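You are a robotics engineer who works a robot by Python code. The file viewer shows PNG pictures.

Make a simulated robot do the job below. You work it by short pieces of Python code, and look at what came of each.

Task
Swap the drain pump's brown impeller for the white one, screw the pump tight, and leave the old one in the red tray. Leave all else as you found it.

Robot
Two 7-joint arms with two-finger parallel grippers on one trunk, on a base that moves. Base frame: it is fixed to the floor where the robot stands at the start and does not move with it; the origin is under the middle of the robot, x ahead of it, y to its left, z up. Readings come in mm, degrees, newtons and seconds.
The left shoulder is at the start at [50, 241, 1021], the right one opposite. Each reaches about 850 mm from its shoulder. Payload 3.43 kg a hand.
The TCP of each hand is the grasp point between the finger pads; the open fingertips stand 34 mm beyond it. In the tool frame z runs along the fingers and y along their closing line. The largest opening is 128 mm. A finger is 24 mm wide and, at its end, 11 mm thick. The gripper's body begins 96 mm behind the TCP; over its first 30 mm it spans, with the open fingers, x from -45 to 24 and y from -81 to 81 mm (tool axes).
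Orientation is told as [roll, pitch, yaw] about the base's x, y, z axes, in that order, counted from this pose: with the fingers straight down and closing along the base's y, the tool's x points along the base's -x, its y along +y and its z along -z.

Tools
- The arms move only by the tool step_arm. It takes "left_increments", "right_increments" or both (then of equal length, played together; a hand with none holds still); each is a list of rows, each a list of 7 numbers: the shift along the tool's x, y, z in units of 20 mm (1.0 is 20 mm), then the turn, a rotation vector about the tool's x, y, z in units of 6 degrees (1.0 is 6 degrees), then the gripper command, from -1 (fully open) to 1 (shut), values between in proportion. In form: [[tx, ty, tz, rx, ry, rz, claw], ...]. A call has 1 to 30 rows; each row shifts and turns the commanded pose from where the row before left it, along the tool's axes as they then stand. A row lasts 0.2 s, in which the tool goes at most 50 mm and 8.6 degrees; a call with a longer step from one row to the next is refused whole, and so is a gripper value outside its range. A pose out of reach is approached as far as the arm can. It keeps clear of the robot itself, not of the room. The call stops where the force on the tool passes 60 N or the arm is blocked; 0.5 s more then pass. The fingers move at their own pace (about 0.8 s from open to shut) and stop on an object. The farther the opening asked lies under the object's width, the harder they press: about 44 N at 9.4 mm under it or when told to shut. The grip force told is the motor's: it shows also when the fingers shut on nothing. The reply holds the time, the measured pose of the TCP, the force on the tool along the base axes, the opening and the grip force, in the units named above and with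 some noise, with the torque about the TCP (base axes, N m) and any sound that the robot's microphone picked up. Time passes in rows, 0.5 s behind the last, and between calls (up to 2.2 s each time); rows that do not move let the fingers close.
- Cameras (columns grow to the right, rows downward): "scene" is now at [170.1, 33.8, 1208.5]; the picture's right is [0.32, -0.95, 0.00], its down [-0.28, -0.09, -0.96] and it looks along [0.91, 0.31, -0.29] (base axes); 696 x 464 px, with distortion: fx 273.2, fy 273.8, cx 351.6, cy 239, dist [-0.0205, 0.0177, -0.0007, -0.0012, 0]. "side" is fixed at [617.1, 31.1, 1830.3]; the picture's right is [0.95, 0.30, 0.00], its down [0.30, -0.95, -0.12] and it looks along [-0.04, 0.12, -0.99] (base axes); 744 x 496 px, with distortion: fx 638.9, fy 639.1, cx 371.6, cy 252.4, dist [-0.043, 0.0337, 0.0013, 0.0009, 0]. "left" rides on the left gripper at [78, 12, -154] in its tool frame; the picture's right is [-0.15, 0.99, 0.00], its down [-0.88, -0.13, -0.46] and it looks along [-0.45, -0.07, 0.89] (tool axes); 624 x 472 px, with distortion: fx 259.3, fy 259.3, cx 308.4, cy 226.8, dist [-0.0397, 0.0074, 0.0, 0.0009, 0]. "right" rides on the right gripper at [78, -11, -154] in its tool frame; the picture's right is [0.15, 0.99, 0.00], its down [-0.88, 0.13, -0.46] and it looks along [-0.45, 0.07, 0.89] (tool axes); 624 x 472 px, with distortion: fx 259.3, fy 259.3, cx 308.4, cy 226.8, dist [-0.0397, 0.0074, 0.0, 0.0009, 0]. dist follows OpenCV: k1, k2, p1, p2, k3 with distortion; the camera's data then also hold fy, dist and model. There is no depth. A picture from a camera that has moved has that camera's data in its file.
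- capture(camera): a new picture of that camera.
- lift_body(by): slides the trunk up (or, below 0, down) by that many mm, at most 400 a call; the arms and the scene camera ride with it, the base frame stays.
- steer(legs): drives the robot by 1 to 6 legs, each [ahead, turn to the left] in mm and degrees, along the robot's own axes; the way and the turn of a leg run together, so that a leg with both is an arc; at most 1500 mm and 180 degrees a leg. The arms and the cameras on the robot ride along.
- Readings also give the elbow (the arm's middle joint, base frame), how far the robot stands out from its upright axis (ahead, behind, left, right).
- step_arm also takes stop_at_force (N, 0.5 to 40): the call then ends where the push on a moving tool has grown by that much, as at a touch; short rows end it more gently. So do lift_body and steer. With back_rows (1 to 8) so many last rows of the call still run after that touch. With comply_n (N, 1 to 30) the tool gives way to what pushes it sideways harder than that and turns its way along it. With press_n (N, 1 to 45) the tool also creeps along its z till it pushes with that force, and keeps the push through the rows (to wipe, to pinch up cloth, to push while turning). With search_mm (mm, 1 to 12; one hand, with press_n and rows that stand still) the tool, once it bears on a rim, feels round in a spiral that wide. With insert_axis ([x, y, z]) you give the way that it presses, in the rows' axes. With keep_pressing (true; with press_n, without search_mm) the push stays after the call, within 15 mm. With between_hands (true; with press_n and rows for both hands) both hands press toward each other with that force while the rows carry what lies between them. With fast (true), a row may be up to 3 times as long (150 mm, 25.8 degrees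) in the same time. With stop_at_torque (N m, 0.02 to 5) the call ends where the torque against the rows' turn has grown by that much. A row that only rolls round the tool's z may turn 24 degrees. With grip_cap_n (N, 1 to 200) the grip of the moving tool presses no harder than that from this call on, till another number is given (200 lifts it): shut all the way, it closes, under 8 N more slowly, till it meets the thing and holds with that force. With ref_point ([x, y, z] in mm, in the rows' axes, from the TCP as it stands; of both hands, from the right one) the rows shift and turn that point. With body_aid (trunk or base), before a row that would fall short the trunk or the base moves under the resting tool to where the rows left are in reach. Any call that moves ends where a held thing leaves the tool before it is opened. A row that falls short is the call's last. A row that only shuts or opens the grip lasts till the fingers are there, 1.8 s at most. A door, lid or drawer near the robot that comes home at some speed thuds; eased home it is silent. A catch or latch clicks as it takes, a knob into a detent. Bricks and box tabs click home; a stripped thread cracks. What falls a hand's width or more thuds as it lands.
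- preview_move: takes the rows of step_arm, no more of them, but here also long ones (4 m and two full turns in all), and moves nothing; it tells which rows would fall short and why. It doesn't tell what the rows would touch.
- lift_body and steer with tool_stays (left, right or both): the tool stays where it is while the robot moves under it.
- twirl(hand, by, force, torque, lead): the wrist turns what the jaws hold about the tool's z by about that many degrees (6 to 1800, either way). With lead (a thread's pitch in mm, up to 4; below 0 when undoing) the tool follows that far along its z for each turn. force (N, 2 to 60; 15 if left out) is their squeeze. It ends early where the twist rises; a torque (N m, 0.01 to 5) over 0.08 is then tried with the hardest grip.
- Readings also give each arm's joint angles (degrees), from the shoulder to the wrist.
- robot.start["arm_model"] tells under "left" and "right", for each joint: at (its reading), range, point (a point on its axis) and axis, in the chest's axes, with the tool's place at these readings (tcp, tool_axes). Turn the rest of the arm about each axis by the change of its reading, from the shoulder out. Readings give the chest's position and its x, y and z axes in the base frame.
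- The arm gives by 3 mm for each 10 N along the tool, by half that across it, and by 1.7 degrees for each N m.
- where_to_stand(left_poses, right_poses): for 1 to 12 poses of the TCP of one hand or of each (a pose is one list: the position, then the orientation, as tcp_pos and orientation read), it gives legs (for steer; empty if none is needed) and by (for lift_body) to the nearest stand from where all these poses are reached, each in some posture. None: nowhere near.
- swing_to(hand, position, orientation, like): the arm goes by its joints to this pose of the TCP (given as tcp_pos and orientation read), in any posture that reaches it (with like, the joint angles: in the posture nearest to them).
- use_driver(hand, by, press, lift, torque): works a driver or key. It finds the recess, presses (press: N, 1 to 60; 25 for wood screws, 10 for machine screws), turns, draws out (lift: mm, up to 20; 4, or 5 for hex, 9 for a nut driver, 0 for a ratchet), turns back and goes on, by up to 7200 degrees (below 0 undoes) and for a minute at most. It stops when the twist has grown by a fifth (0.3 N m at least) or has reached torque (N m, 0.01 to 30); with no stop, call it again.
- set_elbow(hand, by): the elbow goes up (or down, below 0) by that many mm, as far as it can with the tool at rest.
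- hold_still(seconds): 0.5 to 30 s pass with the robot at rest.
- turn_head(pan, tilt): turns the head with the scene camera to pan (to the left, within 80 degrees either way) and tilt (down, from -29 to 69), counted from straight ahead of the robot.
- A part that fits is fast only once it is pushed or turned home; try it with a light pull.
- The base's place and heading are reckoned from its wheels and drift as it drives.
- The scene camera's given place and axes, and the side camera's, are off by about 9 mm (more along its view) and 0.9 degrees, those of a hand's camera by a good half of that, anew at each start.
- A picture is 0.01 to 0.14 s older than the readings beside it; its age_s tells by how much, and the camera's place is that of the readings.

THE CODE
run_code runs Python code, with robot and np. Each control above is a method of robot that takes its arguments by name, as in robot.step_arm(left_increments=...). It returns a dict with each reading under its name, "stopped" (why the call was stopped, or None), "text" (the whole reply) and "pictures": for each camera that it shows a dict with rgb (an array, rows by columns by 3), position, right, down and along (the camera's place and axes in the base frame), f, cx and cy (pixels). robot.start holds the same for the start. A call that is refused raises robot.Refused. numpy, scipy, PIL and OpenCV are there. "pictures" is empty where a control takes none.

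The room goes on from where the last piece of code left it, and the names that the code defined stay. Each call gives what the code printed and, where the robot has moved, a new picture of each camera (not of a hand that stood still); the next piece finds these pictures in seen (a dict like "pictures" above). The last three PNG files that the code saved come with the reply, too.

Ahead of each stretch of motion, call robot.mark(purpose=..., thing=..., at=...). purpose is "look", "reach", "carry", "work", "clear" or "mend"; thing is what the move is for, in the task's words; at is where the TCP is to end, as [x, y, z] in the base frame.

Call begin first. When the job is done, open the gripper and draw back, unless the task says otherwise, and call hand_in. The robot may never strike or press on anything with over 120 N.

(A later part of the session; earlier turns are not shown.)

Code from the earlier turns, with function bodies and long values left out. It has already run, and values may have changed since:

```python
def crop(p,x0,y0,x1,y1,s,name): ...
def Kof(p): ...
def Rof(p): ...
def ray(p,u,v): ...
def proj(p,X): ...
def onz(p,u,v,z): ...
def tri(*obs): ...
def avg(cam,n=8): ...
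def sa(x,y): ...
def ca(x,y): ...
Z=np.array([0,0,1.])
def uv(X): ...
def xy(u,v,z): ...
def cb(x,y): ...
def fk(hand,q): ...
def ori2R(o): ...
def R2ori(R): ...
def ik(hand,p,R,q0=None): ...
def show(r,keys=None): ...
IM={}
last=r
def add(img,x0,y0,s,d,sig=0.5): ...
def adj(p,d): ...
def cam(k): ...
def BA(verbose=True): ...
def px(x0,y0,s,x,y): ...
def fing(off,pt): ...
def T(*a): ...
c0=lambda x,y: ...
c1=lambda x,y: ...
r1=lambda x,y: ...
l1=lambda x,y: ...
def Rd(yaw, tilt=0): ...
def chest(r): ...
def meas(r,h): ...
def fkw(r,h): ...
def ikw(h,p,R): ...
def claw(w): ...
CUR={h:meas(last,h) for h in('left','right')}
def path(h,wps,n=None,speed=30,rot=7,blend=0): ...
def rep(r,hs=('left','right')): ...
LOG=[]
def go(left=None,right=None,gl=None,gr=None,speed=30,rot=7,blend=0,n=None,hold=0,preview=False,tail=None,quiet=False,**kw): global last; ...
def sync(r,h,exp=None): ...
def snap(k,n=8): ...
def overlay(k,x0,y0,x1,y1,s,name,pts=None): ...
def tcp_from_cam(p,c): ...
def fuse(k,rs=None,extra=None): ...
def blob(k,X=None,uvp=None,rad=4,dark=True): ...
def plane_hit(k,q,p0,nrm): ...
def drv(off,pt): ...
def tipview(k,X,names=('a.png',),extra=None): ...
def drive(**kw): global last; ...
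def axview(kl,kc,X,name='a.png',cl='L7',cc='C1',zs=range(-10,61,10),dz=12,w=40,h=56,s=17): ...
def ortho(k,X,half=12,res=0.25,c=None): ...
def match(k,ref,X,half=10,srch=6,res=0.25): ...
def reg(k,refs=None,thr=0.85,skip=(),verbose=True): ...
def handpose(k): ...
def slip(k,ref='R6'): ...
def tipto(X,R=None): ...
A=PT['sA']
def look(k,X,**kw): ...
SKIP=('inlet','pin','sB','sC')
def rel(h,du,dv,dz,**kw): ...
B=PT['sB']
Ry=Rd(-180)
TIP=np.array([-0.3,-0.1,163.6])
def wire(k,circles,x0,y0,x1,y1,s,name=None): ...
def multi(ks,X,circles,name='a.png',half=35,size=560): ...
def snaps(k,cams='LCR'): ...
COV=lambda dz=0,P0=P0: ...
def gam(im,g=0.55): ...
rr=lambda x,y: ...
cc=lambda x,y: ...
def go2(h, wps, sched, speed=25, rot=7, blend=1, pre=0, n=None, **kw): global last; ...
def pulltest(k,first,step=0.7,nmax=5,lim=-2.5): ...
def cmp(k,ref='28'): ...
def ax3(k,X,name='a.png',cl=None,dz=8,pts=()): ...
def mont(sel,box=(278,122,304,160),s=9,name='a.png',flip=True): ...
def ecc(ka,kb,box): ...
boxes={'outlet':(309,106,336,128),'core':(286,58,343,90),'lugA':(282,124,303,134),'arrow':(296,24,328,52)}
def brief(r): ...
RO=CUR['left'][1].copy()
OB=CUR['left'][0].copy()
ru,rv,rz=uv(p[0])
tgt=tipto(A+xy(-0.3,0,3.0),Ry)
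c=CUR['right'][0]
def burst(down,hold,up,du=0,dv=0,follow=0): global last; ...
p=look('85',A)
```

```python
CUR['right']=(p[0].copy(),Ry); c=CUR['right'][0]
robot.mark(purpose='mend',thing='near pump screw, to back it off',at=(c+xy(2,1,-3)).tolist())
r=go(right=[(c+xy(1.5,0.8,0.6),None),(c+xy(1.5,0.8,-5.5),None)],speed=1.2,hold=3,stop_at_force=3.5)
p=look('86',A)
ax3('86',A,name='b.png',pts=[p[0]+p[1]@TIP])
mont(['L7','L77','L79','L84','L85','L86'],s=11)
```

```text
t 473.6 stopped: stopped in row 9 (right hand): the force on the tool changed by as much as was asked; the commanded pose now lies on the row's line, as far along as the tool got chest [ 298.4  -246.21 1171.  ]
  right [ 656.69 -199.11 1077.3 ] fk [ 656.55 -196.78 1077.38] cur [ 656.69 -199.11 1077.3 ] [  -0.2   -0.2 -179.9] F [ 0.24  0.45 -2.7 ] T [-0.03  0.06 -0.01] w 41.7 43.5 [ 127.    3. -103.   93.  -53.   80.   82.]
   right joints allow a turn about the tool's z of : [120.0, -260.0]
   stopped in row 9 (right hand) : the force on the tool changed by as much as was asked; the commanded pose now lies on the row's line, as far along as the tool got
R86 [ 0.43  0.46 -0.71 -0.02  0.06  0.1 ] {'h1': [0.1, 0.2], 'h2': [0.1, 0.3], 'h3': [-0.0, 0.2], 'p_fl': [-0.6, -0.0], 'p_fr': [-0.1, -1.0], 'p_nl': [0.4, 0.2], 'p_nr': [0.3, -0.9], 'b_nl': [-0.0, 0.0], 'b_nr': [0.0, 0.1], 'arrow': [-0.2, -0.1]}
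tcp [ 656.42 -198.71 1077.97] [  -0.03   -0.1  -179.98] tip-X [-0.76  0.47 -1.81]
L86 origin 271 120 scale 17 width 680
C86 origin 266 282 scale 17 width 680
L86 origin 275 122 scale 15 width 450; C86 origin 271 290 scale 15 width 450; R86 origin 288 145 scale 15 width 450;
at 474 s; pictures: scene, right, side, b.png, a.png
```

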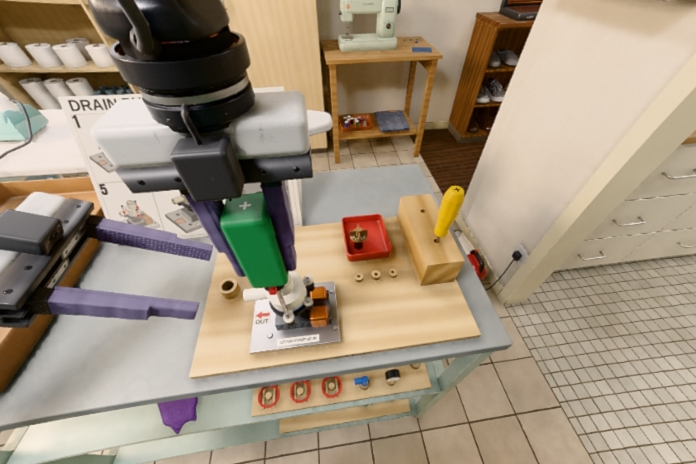

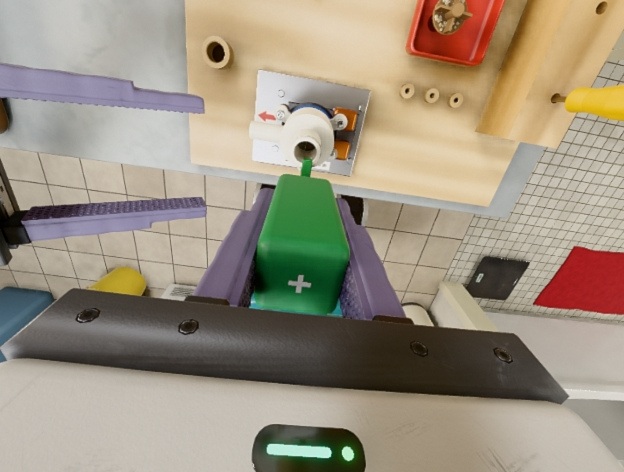

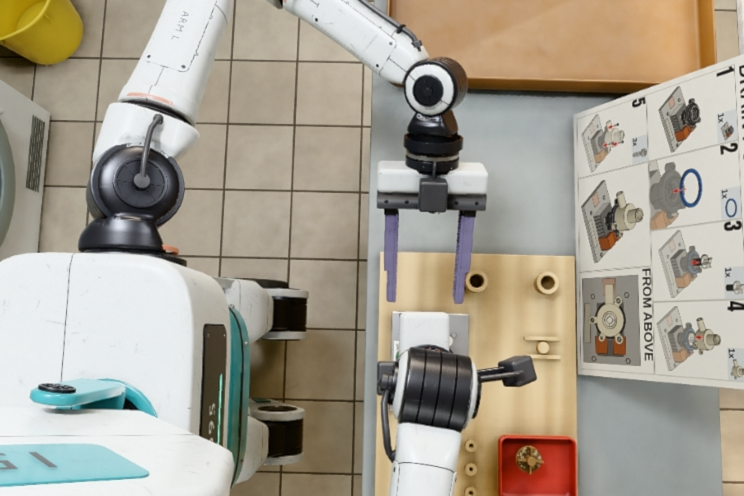

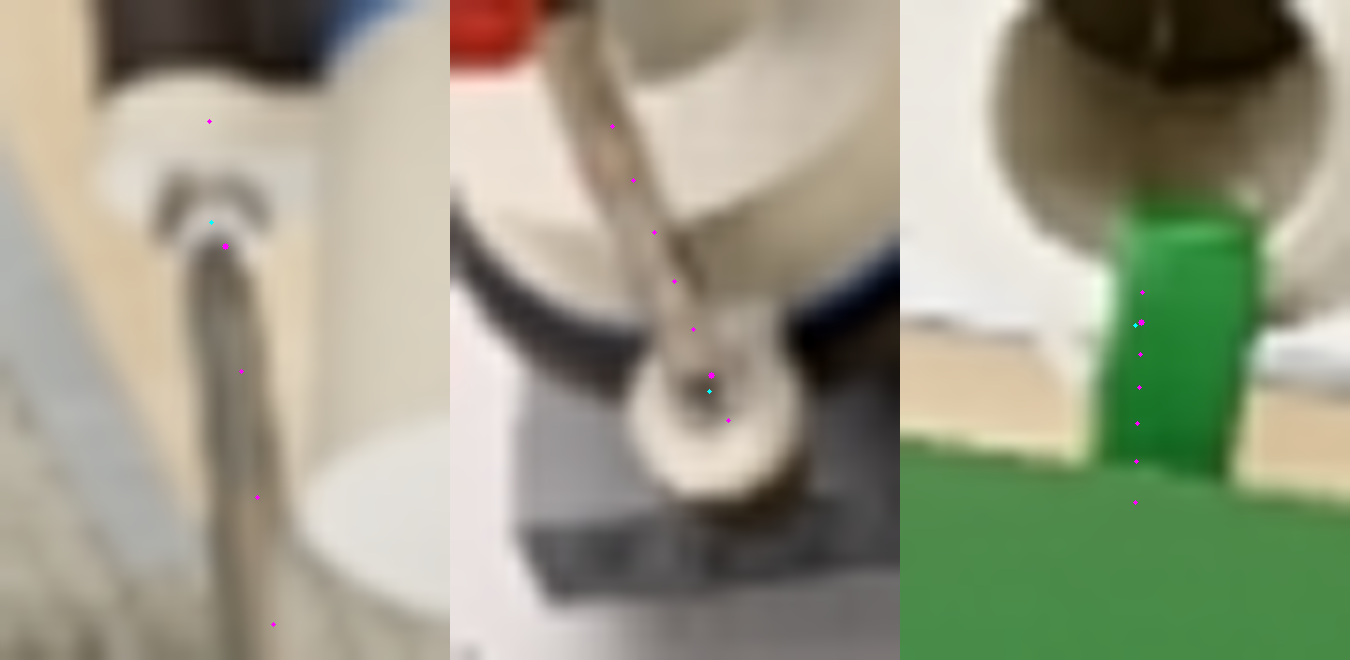

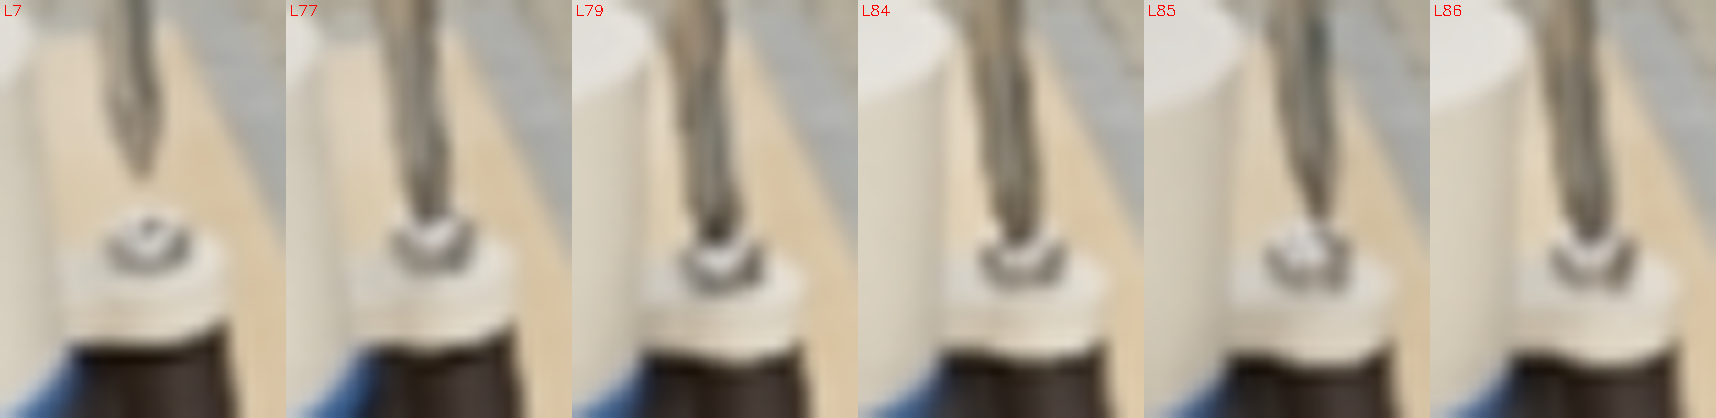

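```python
CUR['right']=(p[0].copy(),Ry)
robot.mark(purpose='mend',thing='near pump screw, back it off so the cover lies level',at=(p[0]+2*Z).tolist())
for i in range(6):
    r=rel('right',0.2 if i==0 else 0,-0.6 if i==0 else 0,0,n=1,hold=3 if i==0 else 0,press_n=15,quiet=True); brief(r)
    z=uv(fkw(r,'right')[0])[2]
    if z>=1078.8 or r['stopped']: break
snap('L87'); e=ecc('L7','L87',boxes['outlet']); print(e)
up=39 if (z>=1078.8 and e and e[0][0]>-2.2) else 8
robot.mark(purpose='mend',thing='lift the driver off the near screw',at=(p[0]+(up-4)*Z).tolist())
r=rel('right',0,0,up,n=3 if up>20 else 1)
p=look('88',A)
print({n:ecc('L7','L88',b) for n,b in boxes.items()})
mont(['L7','L76','L77','L86','L87','L88'],s=11)
mont(['L76','L86','L88'],box=(275,70,370,190),s=6,name='b.png')
mont(['C76','C86','C88'],box=(240,255,330,345),s=6,name='c.png',flip=False)
```

```text
474.6 None [ 656.66 -198.16 1078.3 ] fk [ 655.23 -199.18 1077.81] [  -0.3   -0.1 -180.1] F [ 0.31 -0.72 13.9 ] T [-0.08  0.1   0.02] None
475.1 None [ 655.38 -197.88 1078.2 ] fk [ 656.19 -199.27 1078.41] [  -0.2   -0.2 -180.1] F [-1.46 -0.71 13.7 ] T [-0.15  0.19 -0.01] None
475.5 None [ 655.51 -197.09 1080.4 ] fk [ 656.03 -198.91 1079.42] [  -0.1   -0.1 -180.1] F [-0.77 -0.5  13.  ] T [-0.16  0.16 -0.03] None
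(array([ 0.81, -0.86]), 0.987)
t 476.6 stopped: None chest [ 297.11 -246.66 1171.6 ]
  right [ 657.34 -199.72 1112.6 ] fk [ 656.41 -198.53 1112.26] cur [ 657.34 -199.72 1112.6 ] [  -0.1    0.  -180. ] F [ 0.13 -0.25 -3.3 ] T [ 0.   -0.02  0.  ] w 41.7 44.3 [ 130.    4. -101.   90.  -50.   84.   80.]
   right joints allow a turn about the tool's z of : [120.0, -260.0]
R88 [ 0.09  0.34  0.27 -0.04  0.04 -0.01] {'h1': [0.1, -0.0], 'h2': [0.2, 0.3], 'h3': [-0.1, 0.3], 'p_fl': [-0.4, -0.0], 'p_fr': [-0.1, -1.0], 'p_nl': [0.5, 0.1], 'p_nr': [0.3, -0.8], 'b_nl': [0.1, -0.1], 'b_nr': [-0.0, 0.1], 'arrow': [-0.3, 0.5]}
tcp [ 656.75 -199.71 1111.84] [  -0.03    0.01 -179.96] tip-X [-0.12 -0.56 32.06]
L88 origin 271 120 scale 17 width 680
C88 origin 266 282 scale 17 width 680
{'outlet': (array([-0.02, -0.59]), 0.99), 'core': (array([-1.81, -0.74]), 0.992), 'lugA': (array([-1.07, -0.79]), 0.994), 'arrow': (array([-1.61, -0.88]), 0.99)}
at 477 s; pictures: scene, right, side, a.png, b.png, c.png
```

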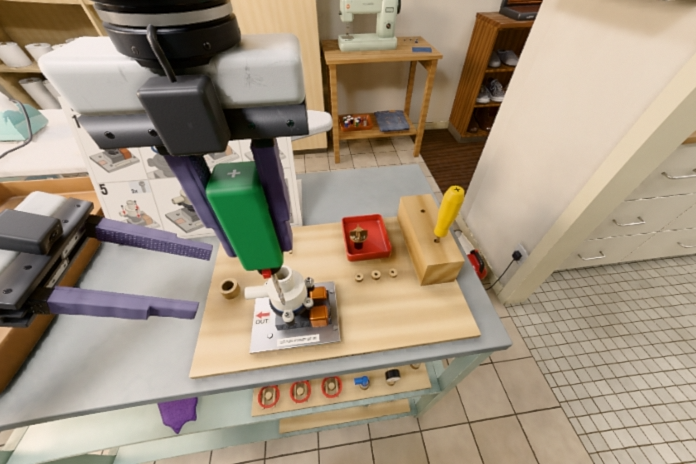

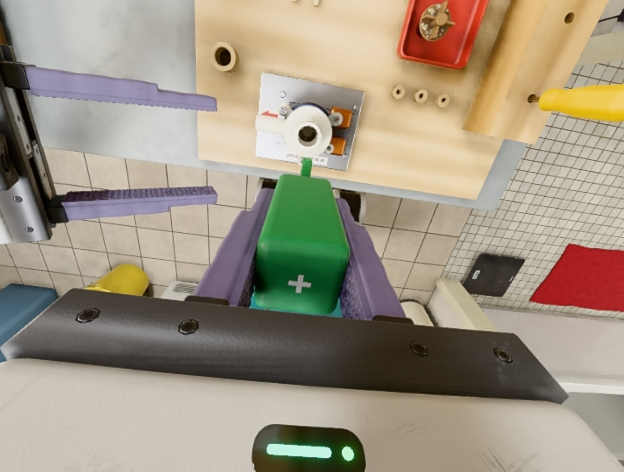

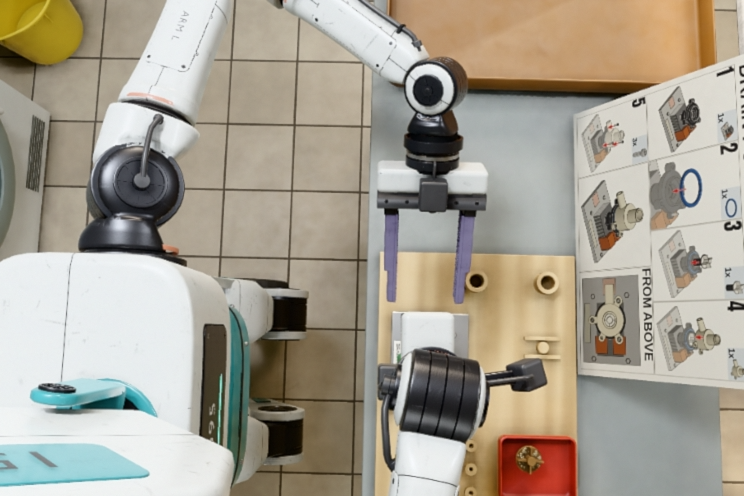

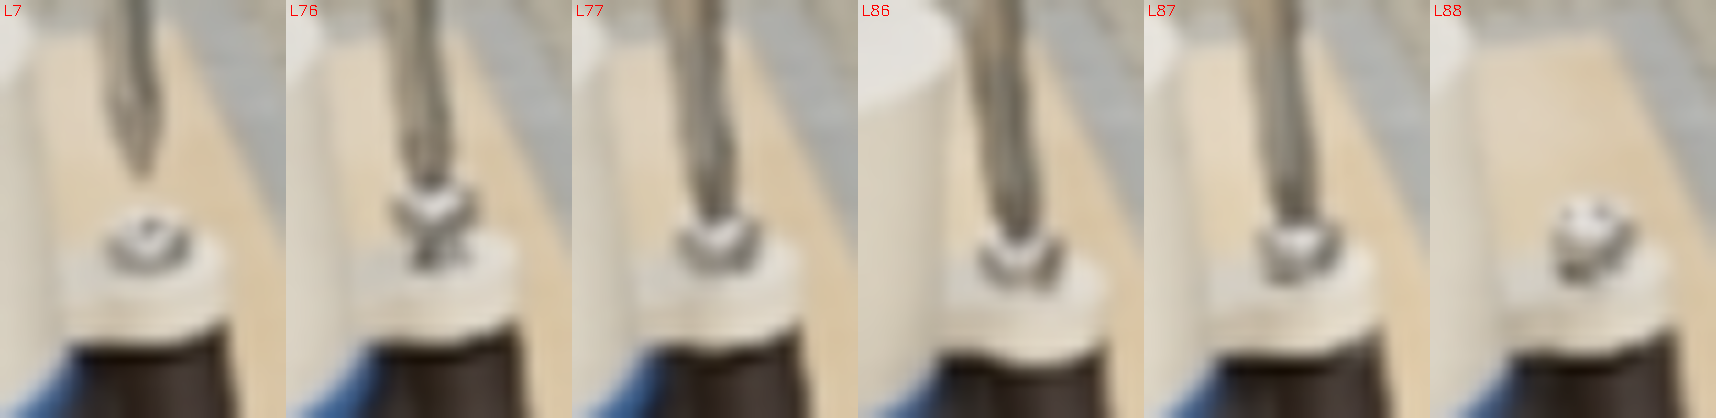

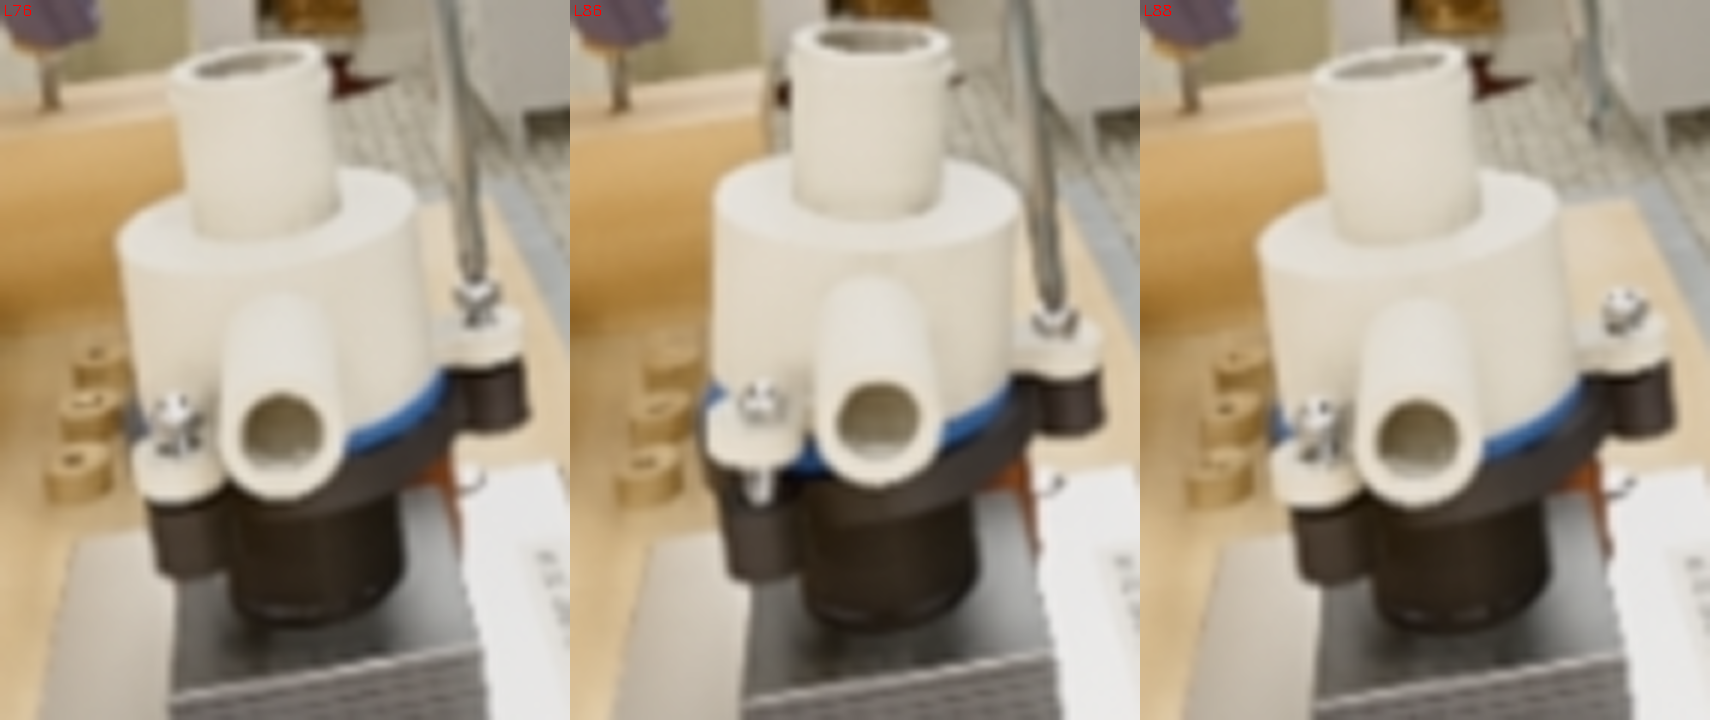

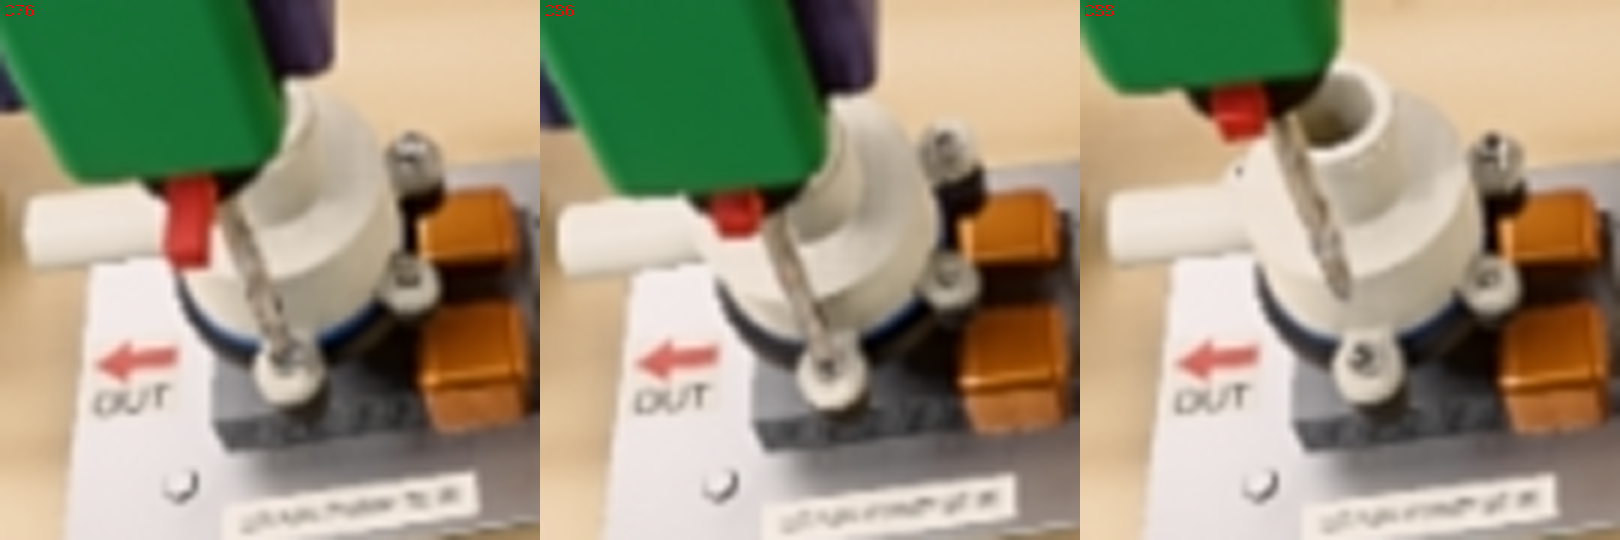

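```python
CUR['right']=(p[0].copy(),Ry)
ru,rv,rz=uv(p[0])
e0=xy(ru+3.0,rv+12,rz-54); e1=xy(ru+21.0-37.2,rv+12,rz-54)
robot.mark(purpose='mend',thing="electric driver's direction bar",at=e1.tolist())
r=go(left=[(xy(ru+3.0,rv+65,rz-56),RO),(e0,RO)],speed=24,blend=10)
r=go(left=[(e1,RO)],speed=4,stop_at_force=12)
snaps('89','LC')
if r.get('heard'):
    robot.mark(purpose='clear',thing="electric driver's direction bar",at=OB.tolist())
    r=go(left=[(xy(ru-10,rv+25,rz-54),RO),(xy(ru-8,rv+70,rz-56),RO),(OB,RO)],speed=24,blend=8)
snaps('90','LCR')
mont(['L89','L90'],box=(220,130,420,300),s=4)
mont(['R75','R90'],box=(245,90,360,185),s=7,name='b.png',flip=False)
for i in (17,18,19,20,21,22,23,24,25,26): print(i,uv(fkw(LOG[i],'right')[0]))
for k in [k for k in IM if k[0]=='R' and 15<=int(k[1:])<=25]: print(k,uv(handpose(k)[0]+handpose(k)[1]@TIP))
```

```text
t 478.3 stopped: None chest [ 298.04 -247.04 1172.  ]
  left [ 662.26 -190.23 1057.7 ] fk [ 661.9  -189.57 1057.58] cur [ 660.5  -188.46 1057.8 ] [  0.4 -60.2 -90.6] F [ 0.38 -0.84  0.3 ] T [ 0.01 -0.01  0.02] w 74.5 0.0 [ 71.  64. -68. 126. 122. -49. -42.]
   left joints allow a turn about the tool's z of : [140.0, -250.0]
t 479.8 stopped: None chest [ 298.14 -247.07 1171.9 ]
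  left [ 641.24 -187.93 1058.  ] fk [ 641.36 -187.45 1057.18] cur [ 640.76 -187.77 1057.89] [  0.4 -60.2 -90.6] F [-0.32 -0.01  0.7 ] T [-0.   -0.01  0.01] w 74.6 0.4 [ 70.  67. -67. 130. 122. -47. -41.]
   left joints allow a turn about the tool's z of : [140.0, -250.0]
   heard : click
t 481.5 stopped: None chest [ 298.17 -246.98 1171.9 ]
  left [ 673.8   -80.45 1025.  ] fk [ 673.75  -79.12 1024.34] cur [ 672.89  -80.11 1024.89] [  0.2 -60.3 -90.5] F [-0.5  -0.27  0.6 ] T [-0.04  0.    0.  ] w 74.5 0.0 [ 60.  79. -62. 117. 138. -59. -69.]
   left joints allow a turn about the tool's z of : [110.0, -240.0]
17 [ 657.52 -200.52 1094.41]
18 [ 713.77 -166.4  1085.98]
19 [ 714.49 -164.1  1078.57]
20 [ 714.21 -166.74 1083.61]
21 [ 714.92 -166.89 1083.52]
22 [ 717.53 -165.39 1090.89]
23 [ 714.36 -230.94 1084.9 ]
24 [ 713.91 -231.25 1079.08]
25 [ 712.02 -232.4  1080.07]
26 [ 712.01 -232.9  1080.69]
R15 [ 657.81 -201.08  930.51]
R16 [ 712.94 -167.91  921.82]
R17 [ 713.58 -166.76  915.24]
R18 [ 713.8  -166.28  918.88]
R19 [ 713.63 -166.38  918.99]
R20 [ 716.98 -167.26  926.66]
R21 [ 712.68 -232.03  920.63]
R22 [ 712.74 -232.42  915.63]
R23 [ 712.71 -232.6   918.07]
R24 [ 712.81 -231.9   918.57]
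R25 [ 714.32 -234.17  926.07]
at 482 s; pictures: scene, side, a.png, b.png
```

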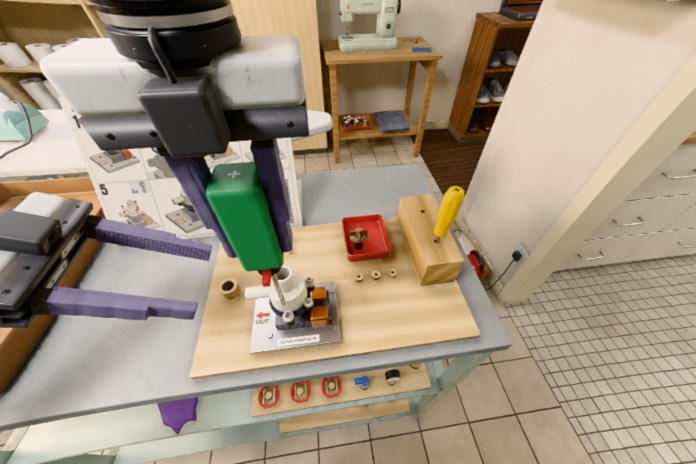

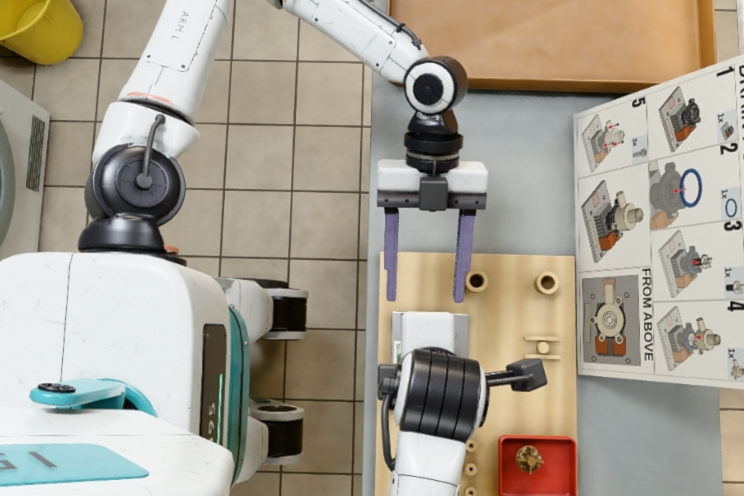

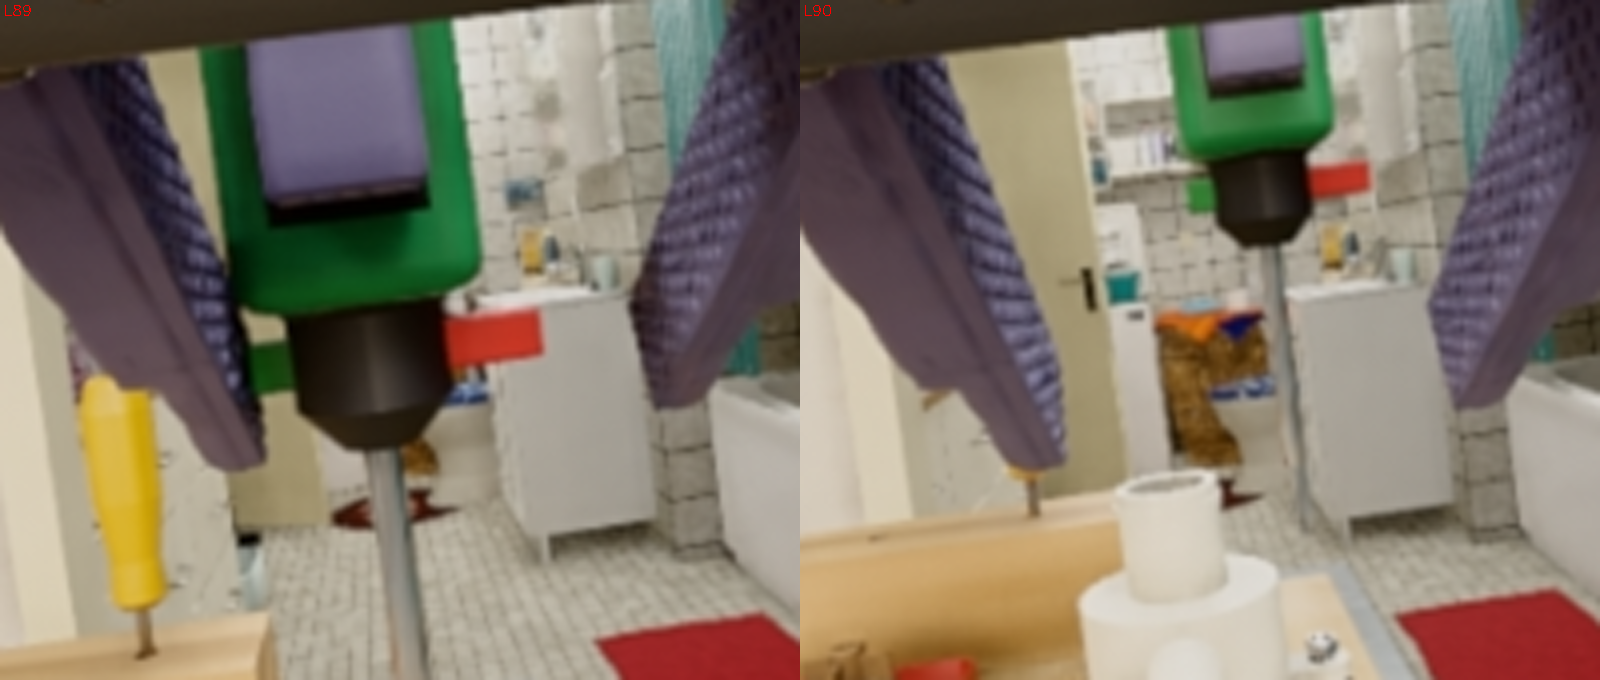

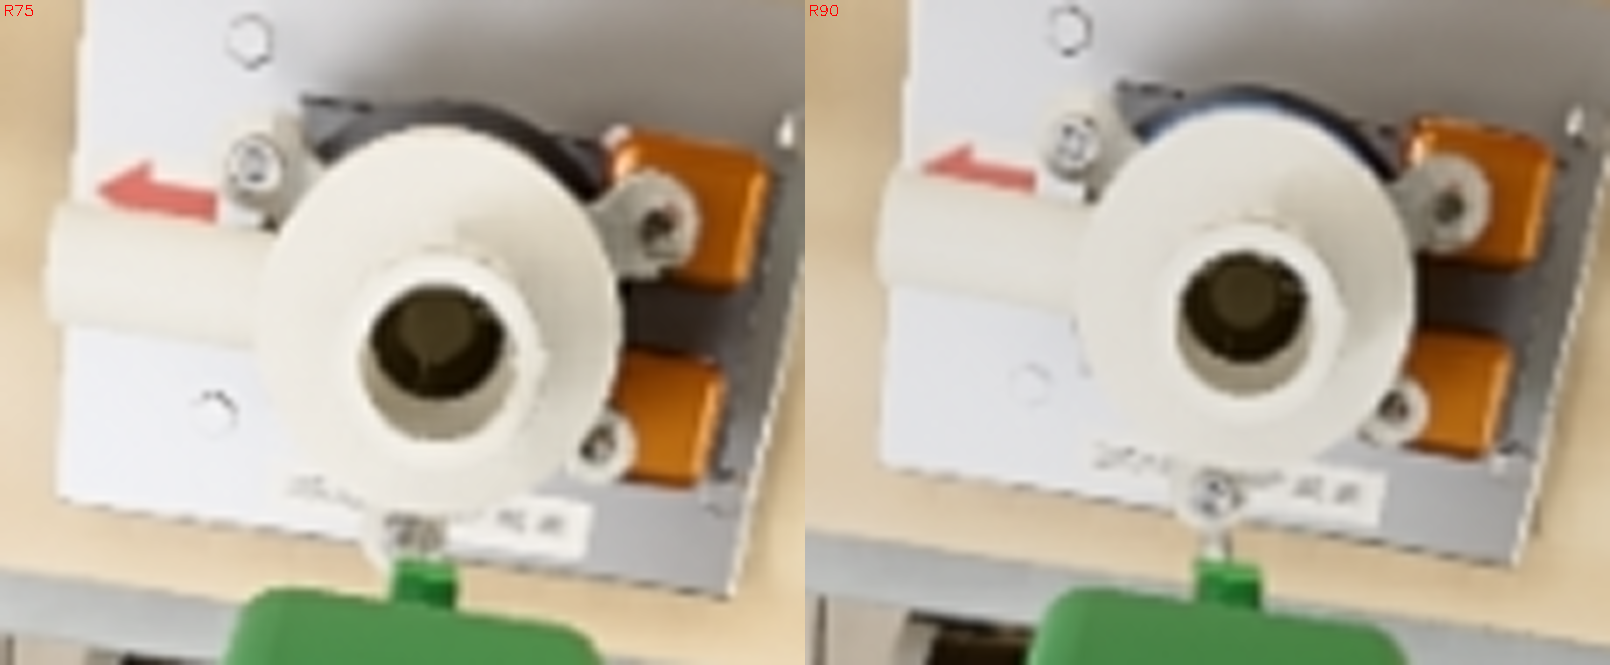

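```python
p=reg('R90',skip=SKIP+('impd',),verbose=False); CUR['right']=(p[0].copy(),Ry)
wp=[tipto(xy(660,-182,953),Ry),tipto(xy(674,-164,956),Ry),tipto(xy(700,-158,954),Ry),tipto(B+xy(-0.3,0.3,28),Ry),tipto(B+xy(-0.3,0.3,8),Ry)]
robot.mark(purpose='reach',thing='far left pump screw',at=wp[-1][0].tolist())
r=go(right=wp,speed=12,blend=6,hold=1)
p=look('91',B)
ax3('91',B,name='b.png',pts=[p[0]+p[1]@TIP])
BOXB=(329,100,355,138)
mont(['L7','L16','L17','L19','L90','L91'],s=11,box=BOXB)
```

```text
t 484.0 stopped: None chest [ 298.14 -247.07 1171.9 ]
  right [ 713.48 -166.47 1087.3 ] fk [ 713.79 -165.49 1087.52] cur [ 713.74 -166.35 1087.75] [  -0.1    0.  -180.1] F [ 0.27 -0.5  -3.  ] T [-0.03 -0.04  0.  ] w 41.7 43.8 [ 123.   -5. -104.   74.  -54.   85.   73.]
   right joints allow a turn about the tool's z of : [110.0, -250.0]
R91 [ 0.37  0.21 -0.39 -0.03  0.09  0.1 ] {'h1': [0.2, 0.0], 'h2': [0.2, 0.2], 'h3': [0.1, 0.1], 'p_fl': [-0.4, -0.1], 'p_fr': [-0.0, -0.2], 'p_nr': [-0.1, -0.2], 'b_nl': [0.2, 0.1], 'b_nr': [0.1, 0.1], 'ehole': [-0.1, 0.1], 'arrow': [-0.1, -0.0]}
tcp [ 713.74 -166.59 1087.61] [   0.02    0.01 -180.03] tip-X [-0.39 -0.04  7.68]
L91 origin 322 101 scale 17 width 680
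C91 origin 245 252 scale 17 width 680
L91 origin 325 103 scale 15 width 450; C91 origin 251 260 scale 15 width 450; R91 origin 288 143 scale 15 width 450;
at 484 s; pictures: scene, right, side, b.png, a.png
```

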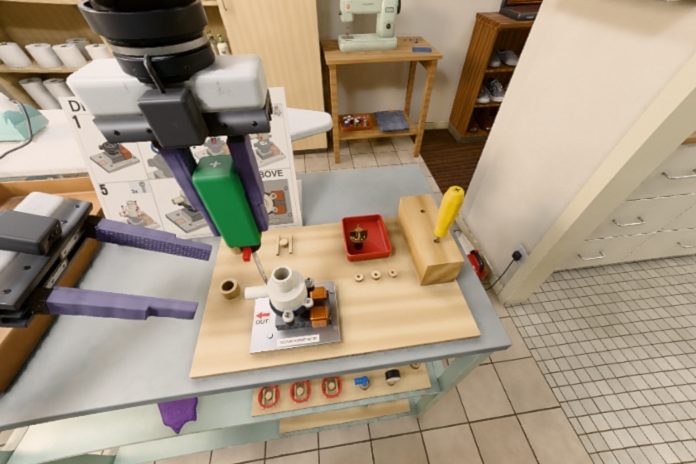

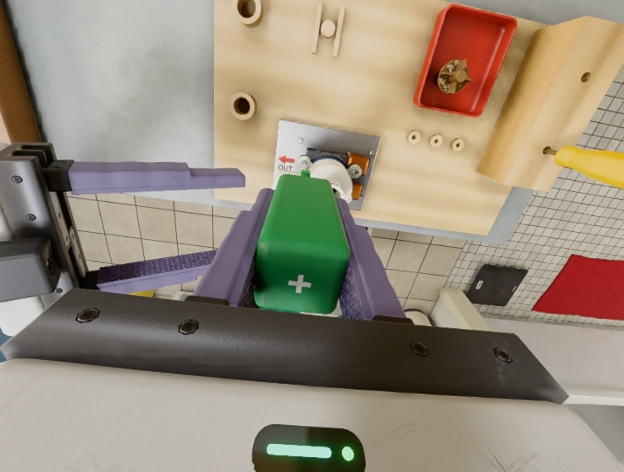

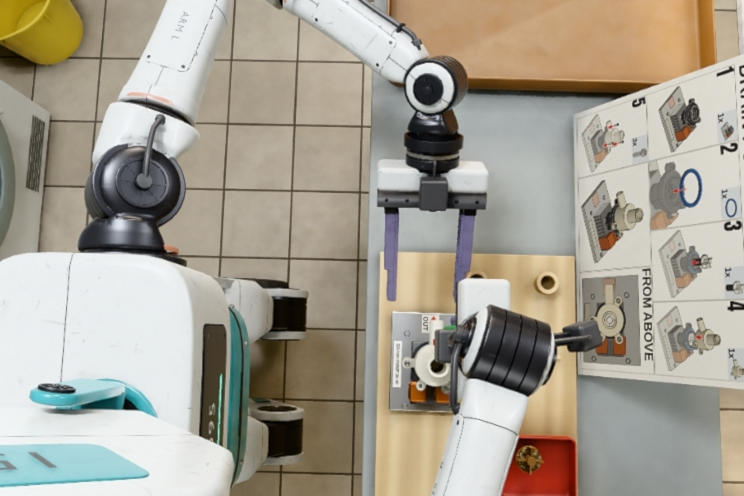

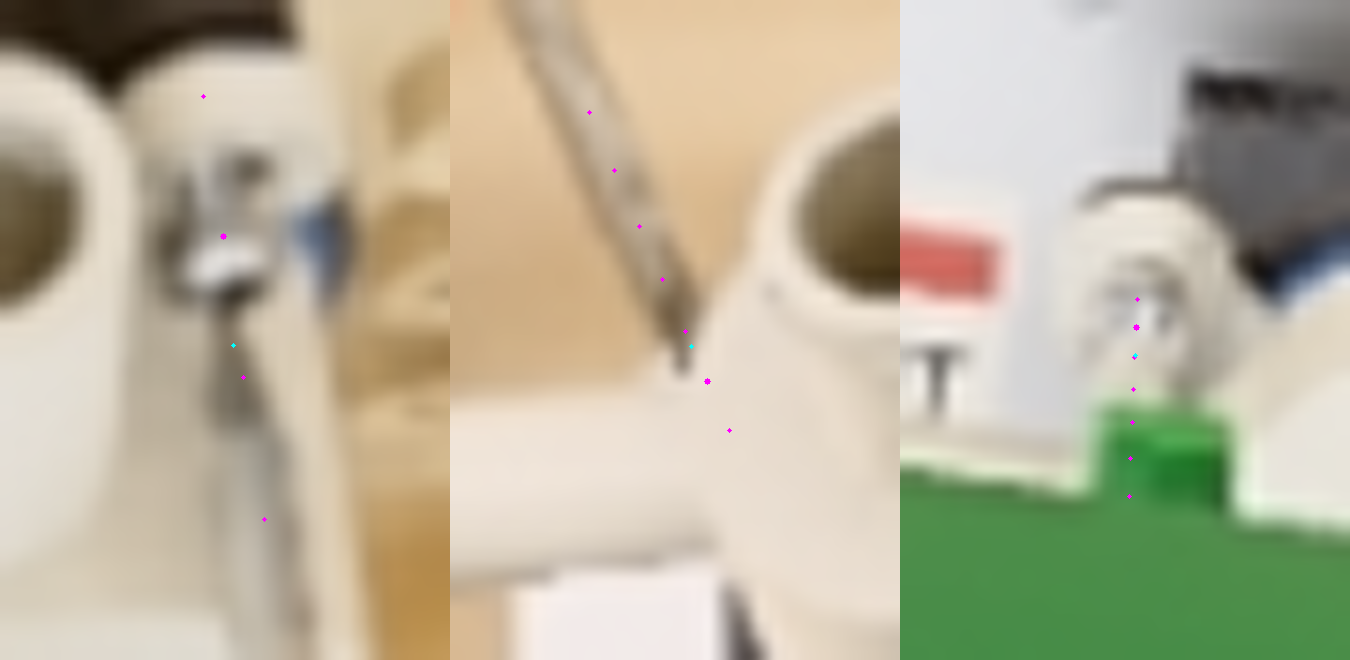

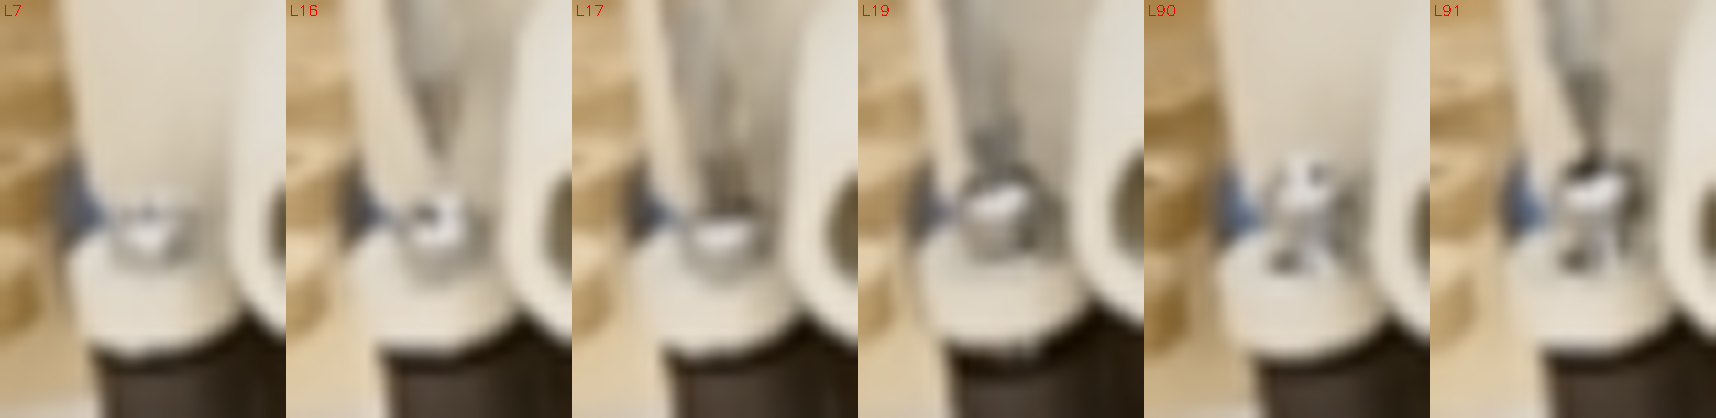

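```python
CUR['right']=(p[0].copy(),Ry); c=CUR['right'][0]
robot.mark(purpose='reach',thing='far left pump screw',at=(c+xy(0,0,-4.5)).tolist())
r=rel('right',0,-0.1,-7,speed=1.4,hold=3,stop_at_force=3.5)
p=look('92',B)
ax3('92',B,name='b.png',pts=[p[0]+p[1]@TIP])
mont(['L7','L16','L17','L19','L91','L92'],s=11,box=BOXB)
```

```text
t 485.8 stopped: stopped in row 7 (right hand): the force on the tool changed by as much as was asked; the commanded pose now lies on the row's line, as far along as the tool got chest [ 298.11 -247.17 1171.9 ]
  right [ 713.39 -166.76 1083.  ] fk [ 713.93 -166.15 1083.13] cur [ 713.39 -166.76 1083.  ] [   0.    0. -180.] F [-0.19  0.06 -2.5 ] T [-0.05 -0.02  0.01] w 41.7 44.2 [ 123.   -5. -104.   74.  -54.   85.   73.]
   right joints allow a turn about the tool's z of : [110.0, -250.0]
   stopped in row 7 (right hand) : the force on the tool changed by as much as was asked; the commanded pose now lies on the row's line, as far along as the tool got
R92 [-0.01  0.29 -0.54 -0.02  0.04  0.07] {'h1': [0.3, -0.1], 'h2': [0.2, 0.1], 'h3': [0.1, -0.0], 'p_fl': [-0.5, 0.1], 'p_fr': [0.0, -0.2], 'p_nr': [-0.2, -0.1], 'b_nl': [0.2, 0.1], 'b_nr': [0.0, 0.2], 'ehole': [-0.1, 0.1], 'arrow': [-0.1, -0.1]}
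tcp [ 713.96 -166.84 1083.29] [   0.09    0.05 -180.01] tip-X [-0.06 -0.48  3.35]
L92 origin 322 101 scale 17 width 680
C92 origin 245 252 scale 17 width 680
L92 origin 325 103 scale 15 width 450; C92 origin 251 260 scale 15 width 450; R92 origin 287 145 scale 15 width 450;
at 486 s; pictures: scene, right, side, b.png, a.png
```

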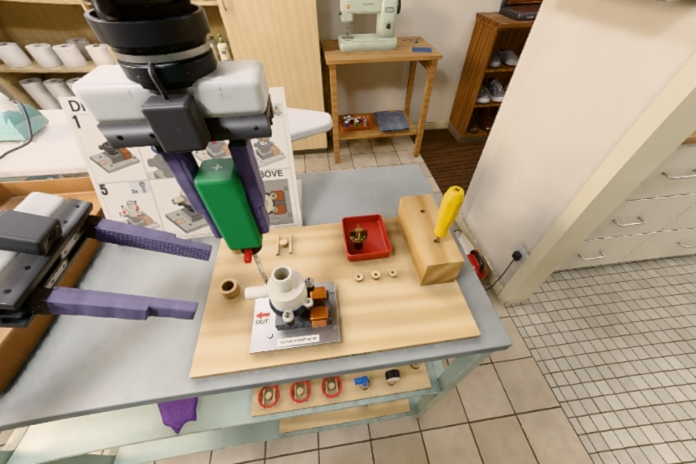

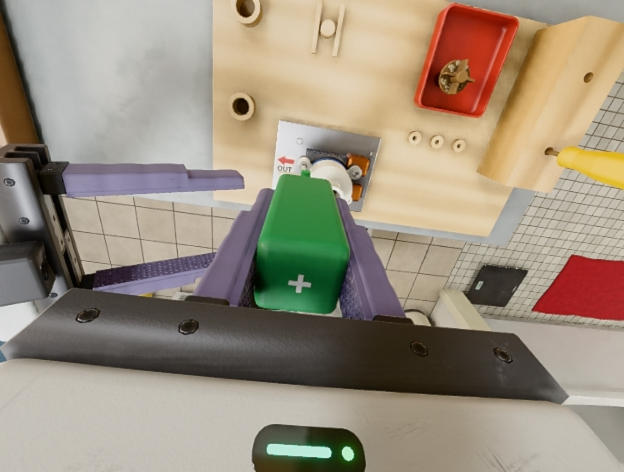

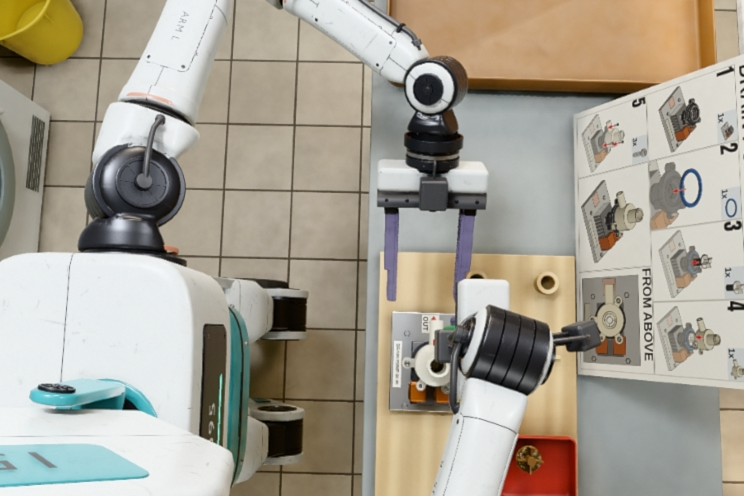

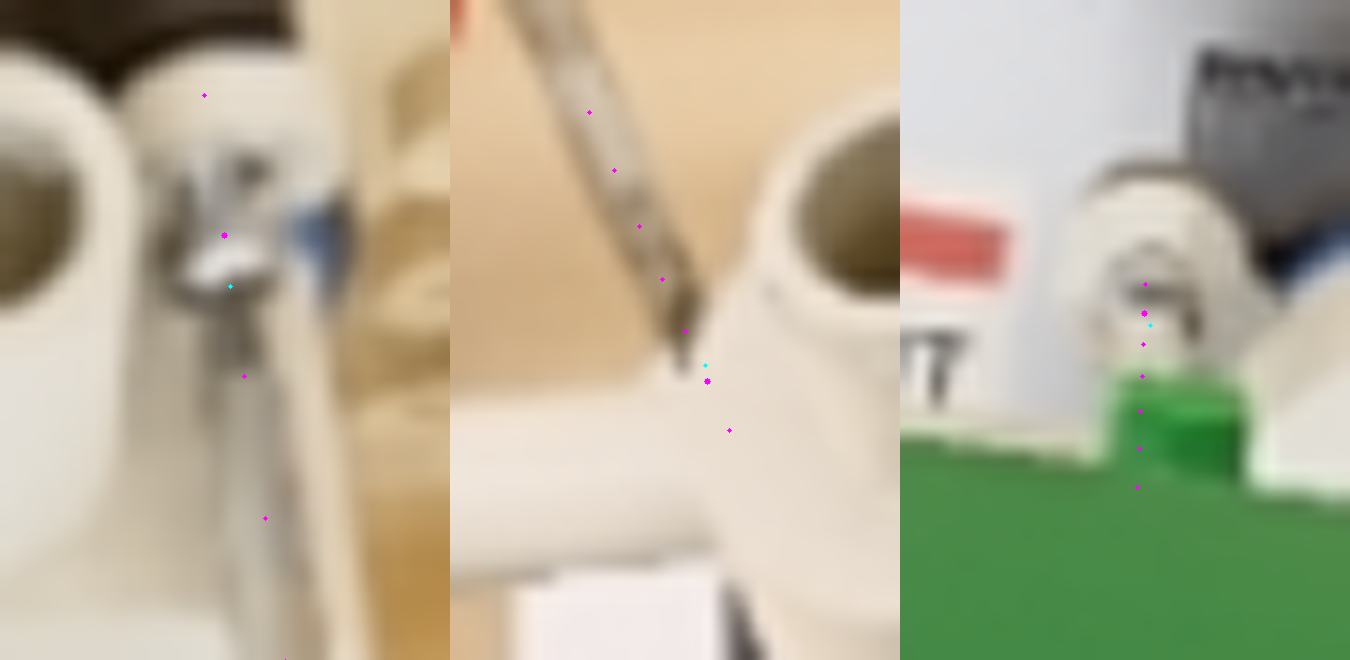

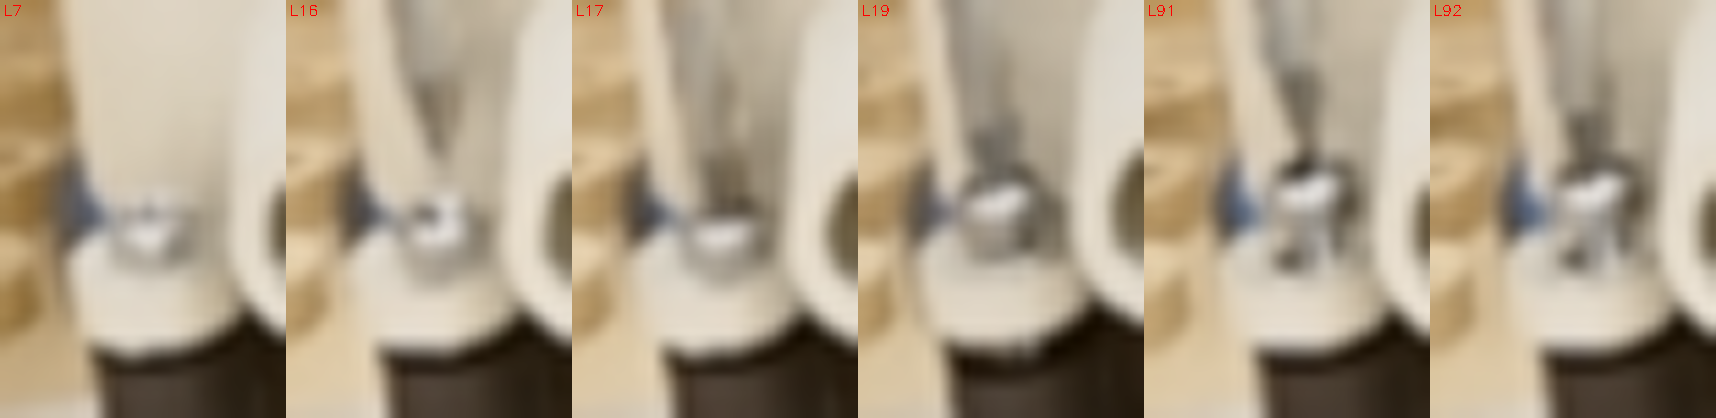

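```python
CUR['right']=(p[0].copy(),Ry)
robot.mark(purpose='work',thing='far left pump screw, run it in till nearly down',at=(p[0]-3*Z).tolist())
import io,contextlib
def zreg(k):
    snap(k)
    with contextlib.redirect_stdout(io.StringIO()): fuse(k)
    return reg(k,skip=SKIP+('impd',),verbose=False)[0][2]
r=rel('right',-0.1,-0.2,0,n=1,hold=8,press_n=15,quiet=True); brief(r)
for i in range(4):
    z=zreg('R93'); print(z)
    if z<1081.6 or r.get('heard') or r['stopped']: break
    r=rel('right',0,0,0,n=1,hold=0,press_n=15,quiet=True); brief(r)
robot.mark(purpose='clear',thing='far left pump screw',at=(p[0]+7*Z).tolist())
r=rel('right',0,0,15,n=1)
p=look('94',B)
print({n:ecc('L90','L94',b) for n,b in boxes.items()})
mont(['L7','L17','L90','L91','L92','L94'],s=11,box=BOXB)
mont(['L7','L90','L94'],box=(275,70,370,190),s=6,name='b.png')
```

```text
488.0 None [ 712.19 -164.83 1081.4 ] fk [ 712.57 -166.53 1081.49] [   0.2    0.4 -179.9] F [ 0.76 -0.96  9.8 ] T [-0.25 -0.13  0.01] None
1081.062445246645
t 488.8 stopped: None chest [ 297.73 -247.05 1171.1 ]
  right [ 713.15 -166.16 1088.4 ] fk [ 713.22 -165.48 1087.59] cur [ 713.15 -166.16 1088.4 ] [  -0.2    0.  -179.9] F [ 1.09 -1.58 -3.4 ] T [0.01 0.01 0.03] w 41.7 44.4 [ 123.   -5. -104.   73.  -54.   86.   73.]
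   right joints allow a turn about the tool's z of : [110.0, -250.0]
R94 [-0.03  0.28 -0.56 -0.02  0.05  0.08] {'h2': [0.2, 0.1], 'h3': [0.0, 0.0], 'p_fl': [-0.5, 0.1], 'p_fr': [0.0, -0.1], 'p_nr': [0.1, -0.1], 'b_nl': [0.1, -0.0], 'b_nr': [0.1, 0.1], 'ehole': [-0.0, 0.1], 'arrow': [-0.1, -0.1]}
tcp [ 713.26 -166.23 1088.89] [  -0.04   -0.07 -179.98] tip-X [-1.08  0.5   8.96]
L94 origin 322 101 scale 17 width 680
C94 origin 245 252 scale 17 width 680
{'outlet': (array([-0.03,  0.05]), 0.996), 'core': (array([0.05, 0.19]), 0.997), 'lugA': (array([0.21, 0.13]), 0.998), 'arrow': (array([0.13, 0.28]), 0.996)}
at 489 s; pictures: scene, right, side, a.png, b.png
```

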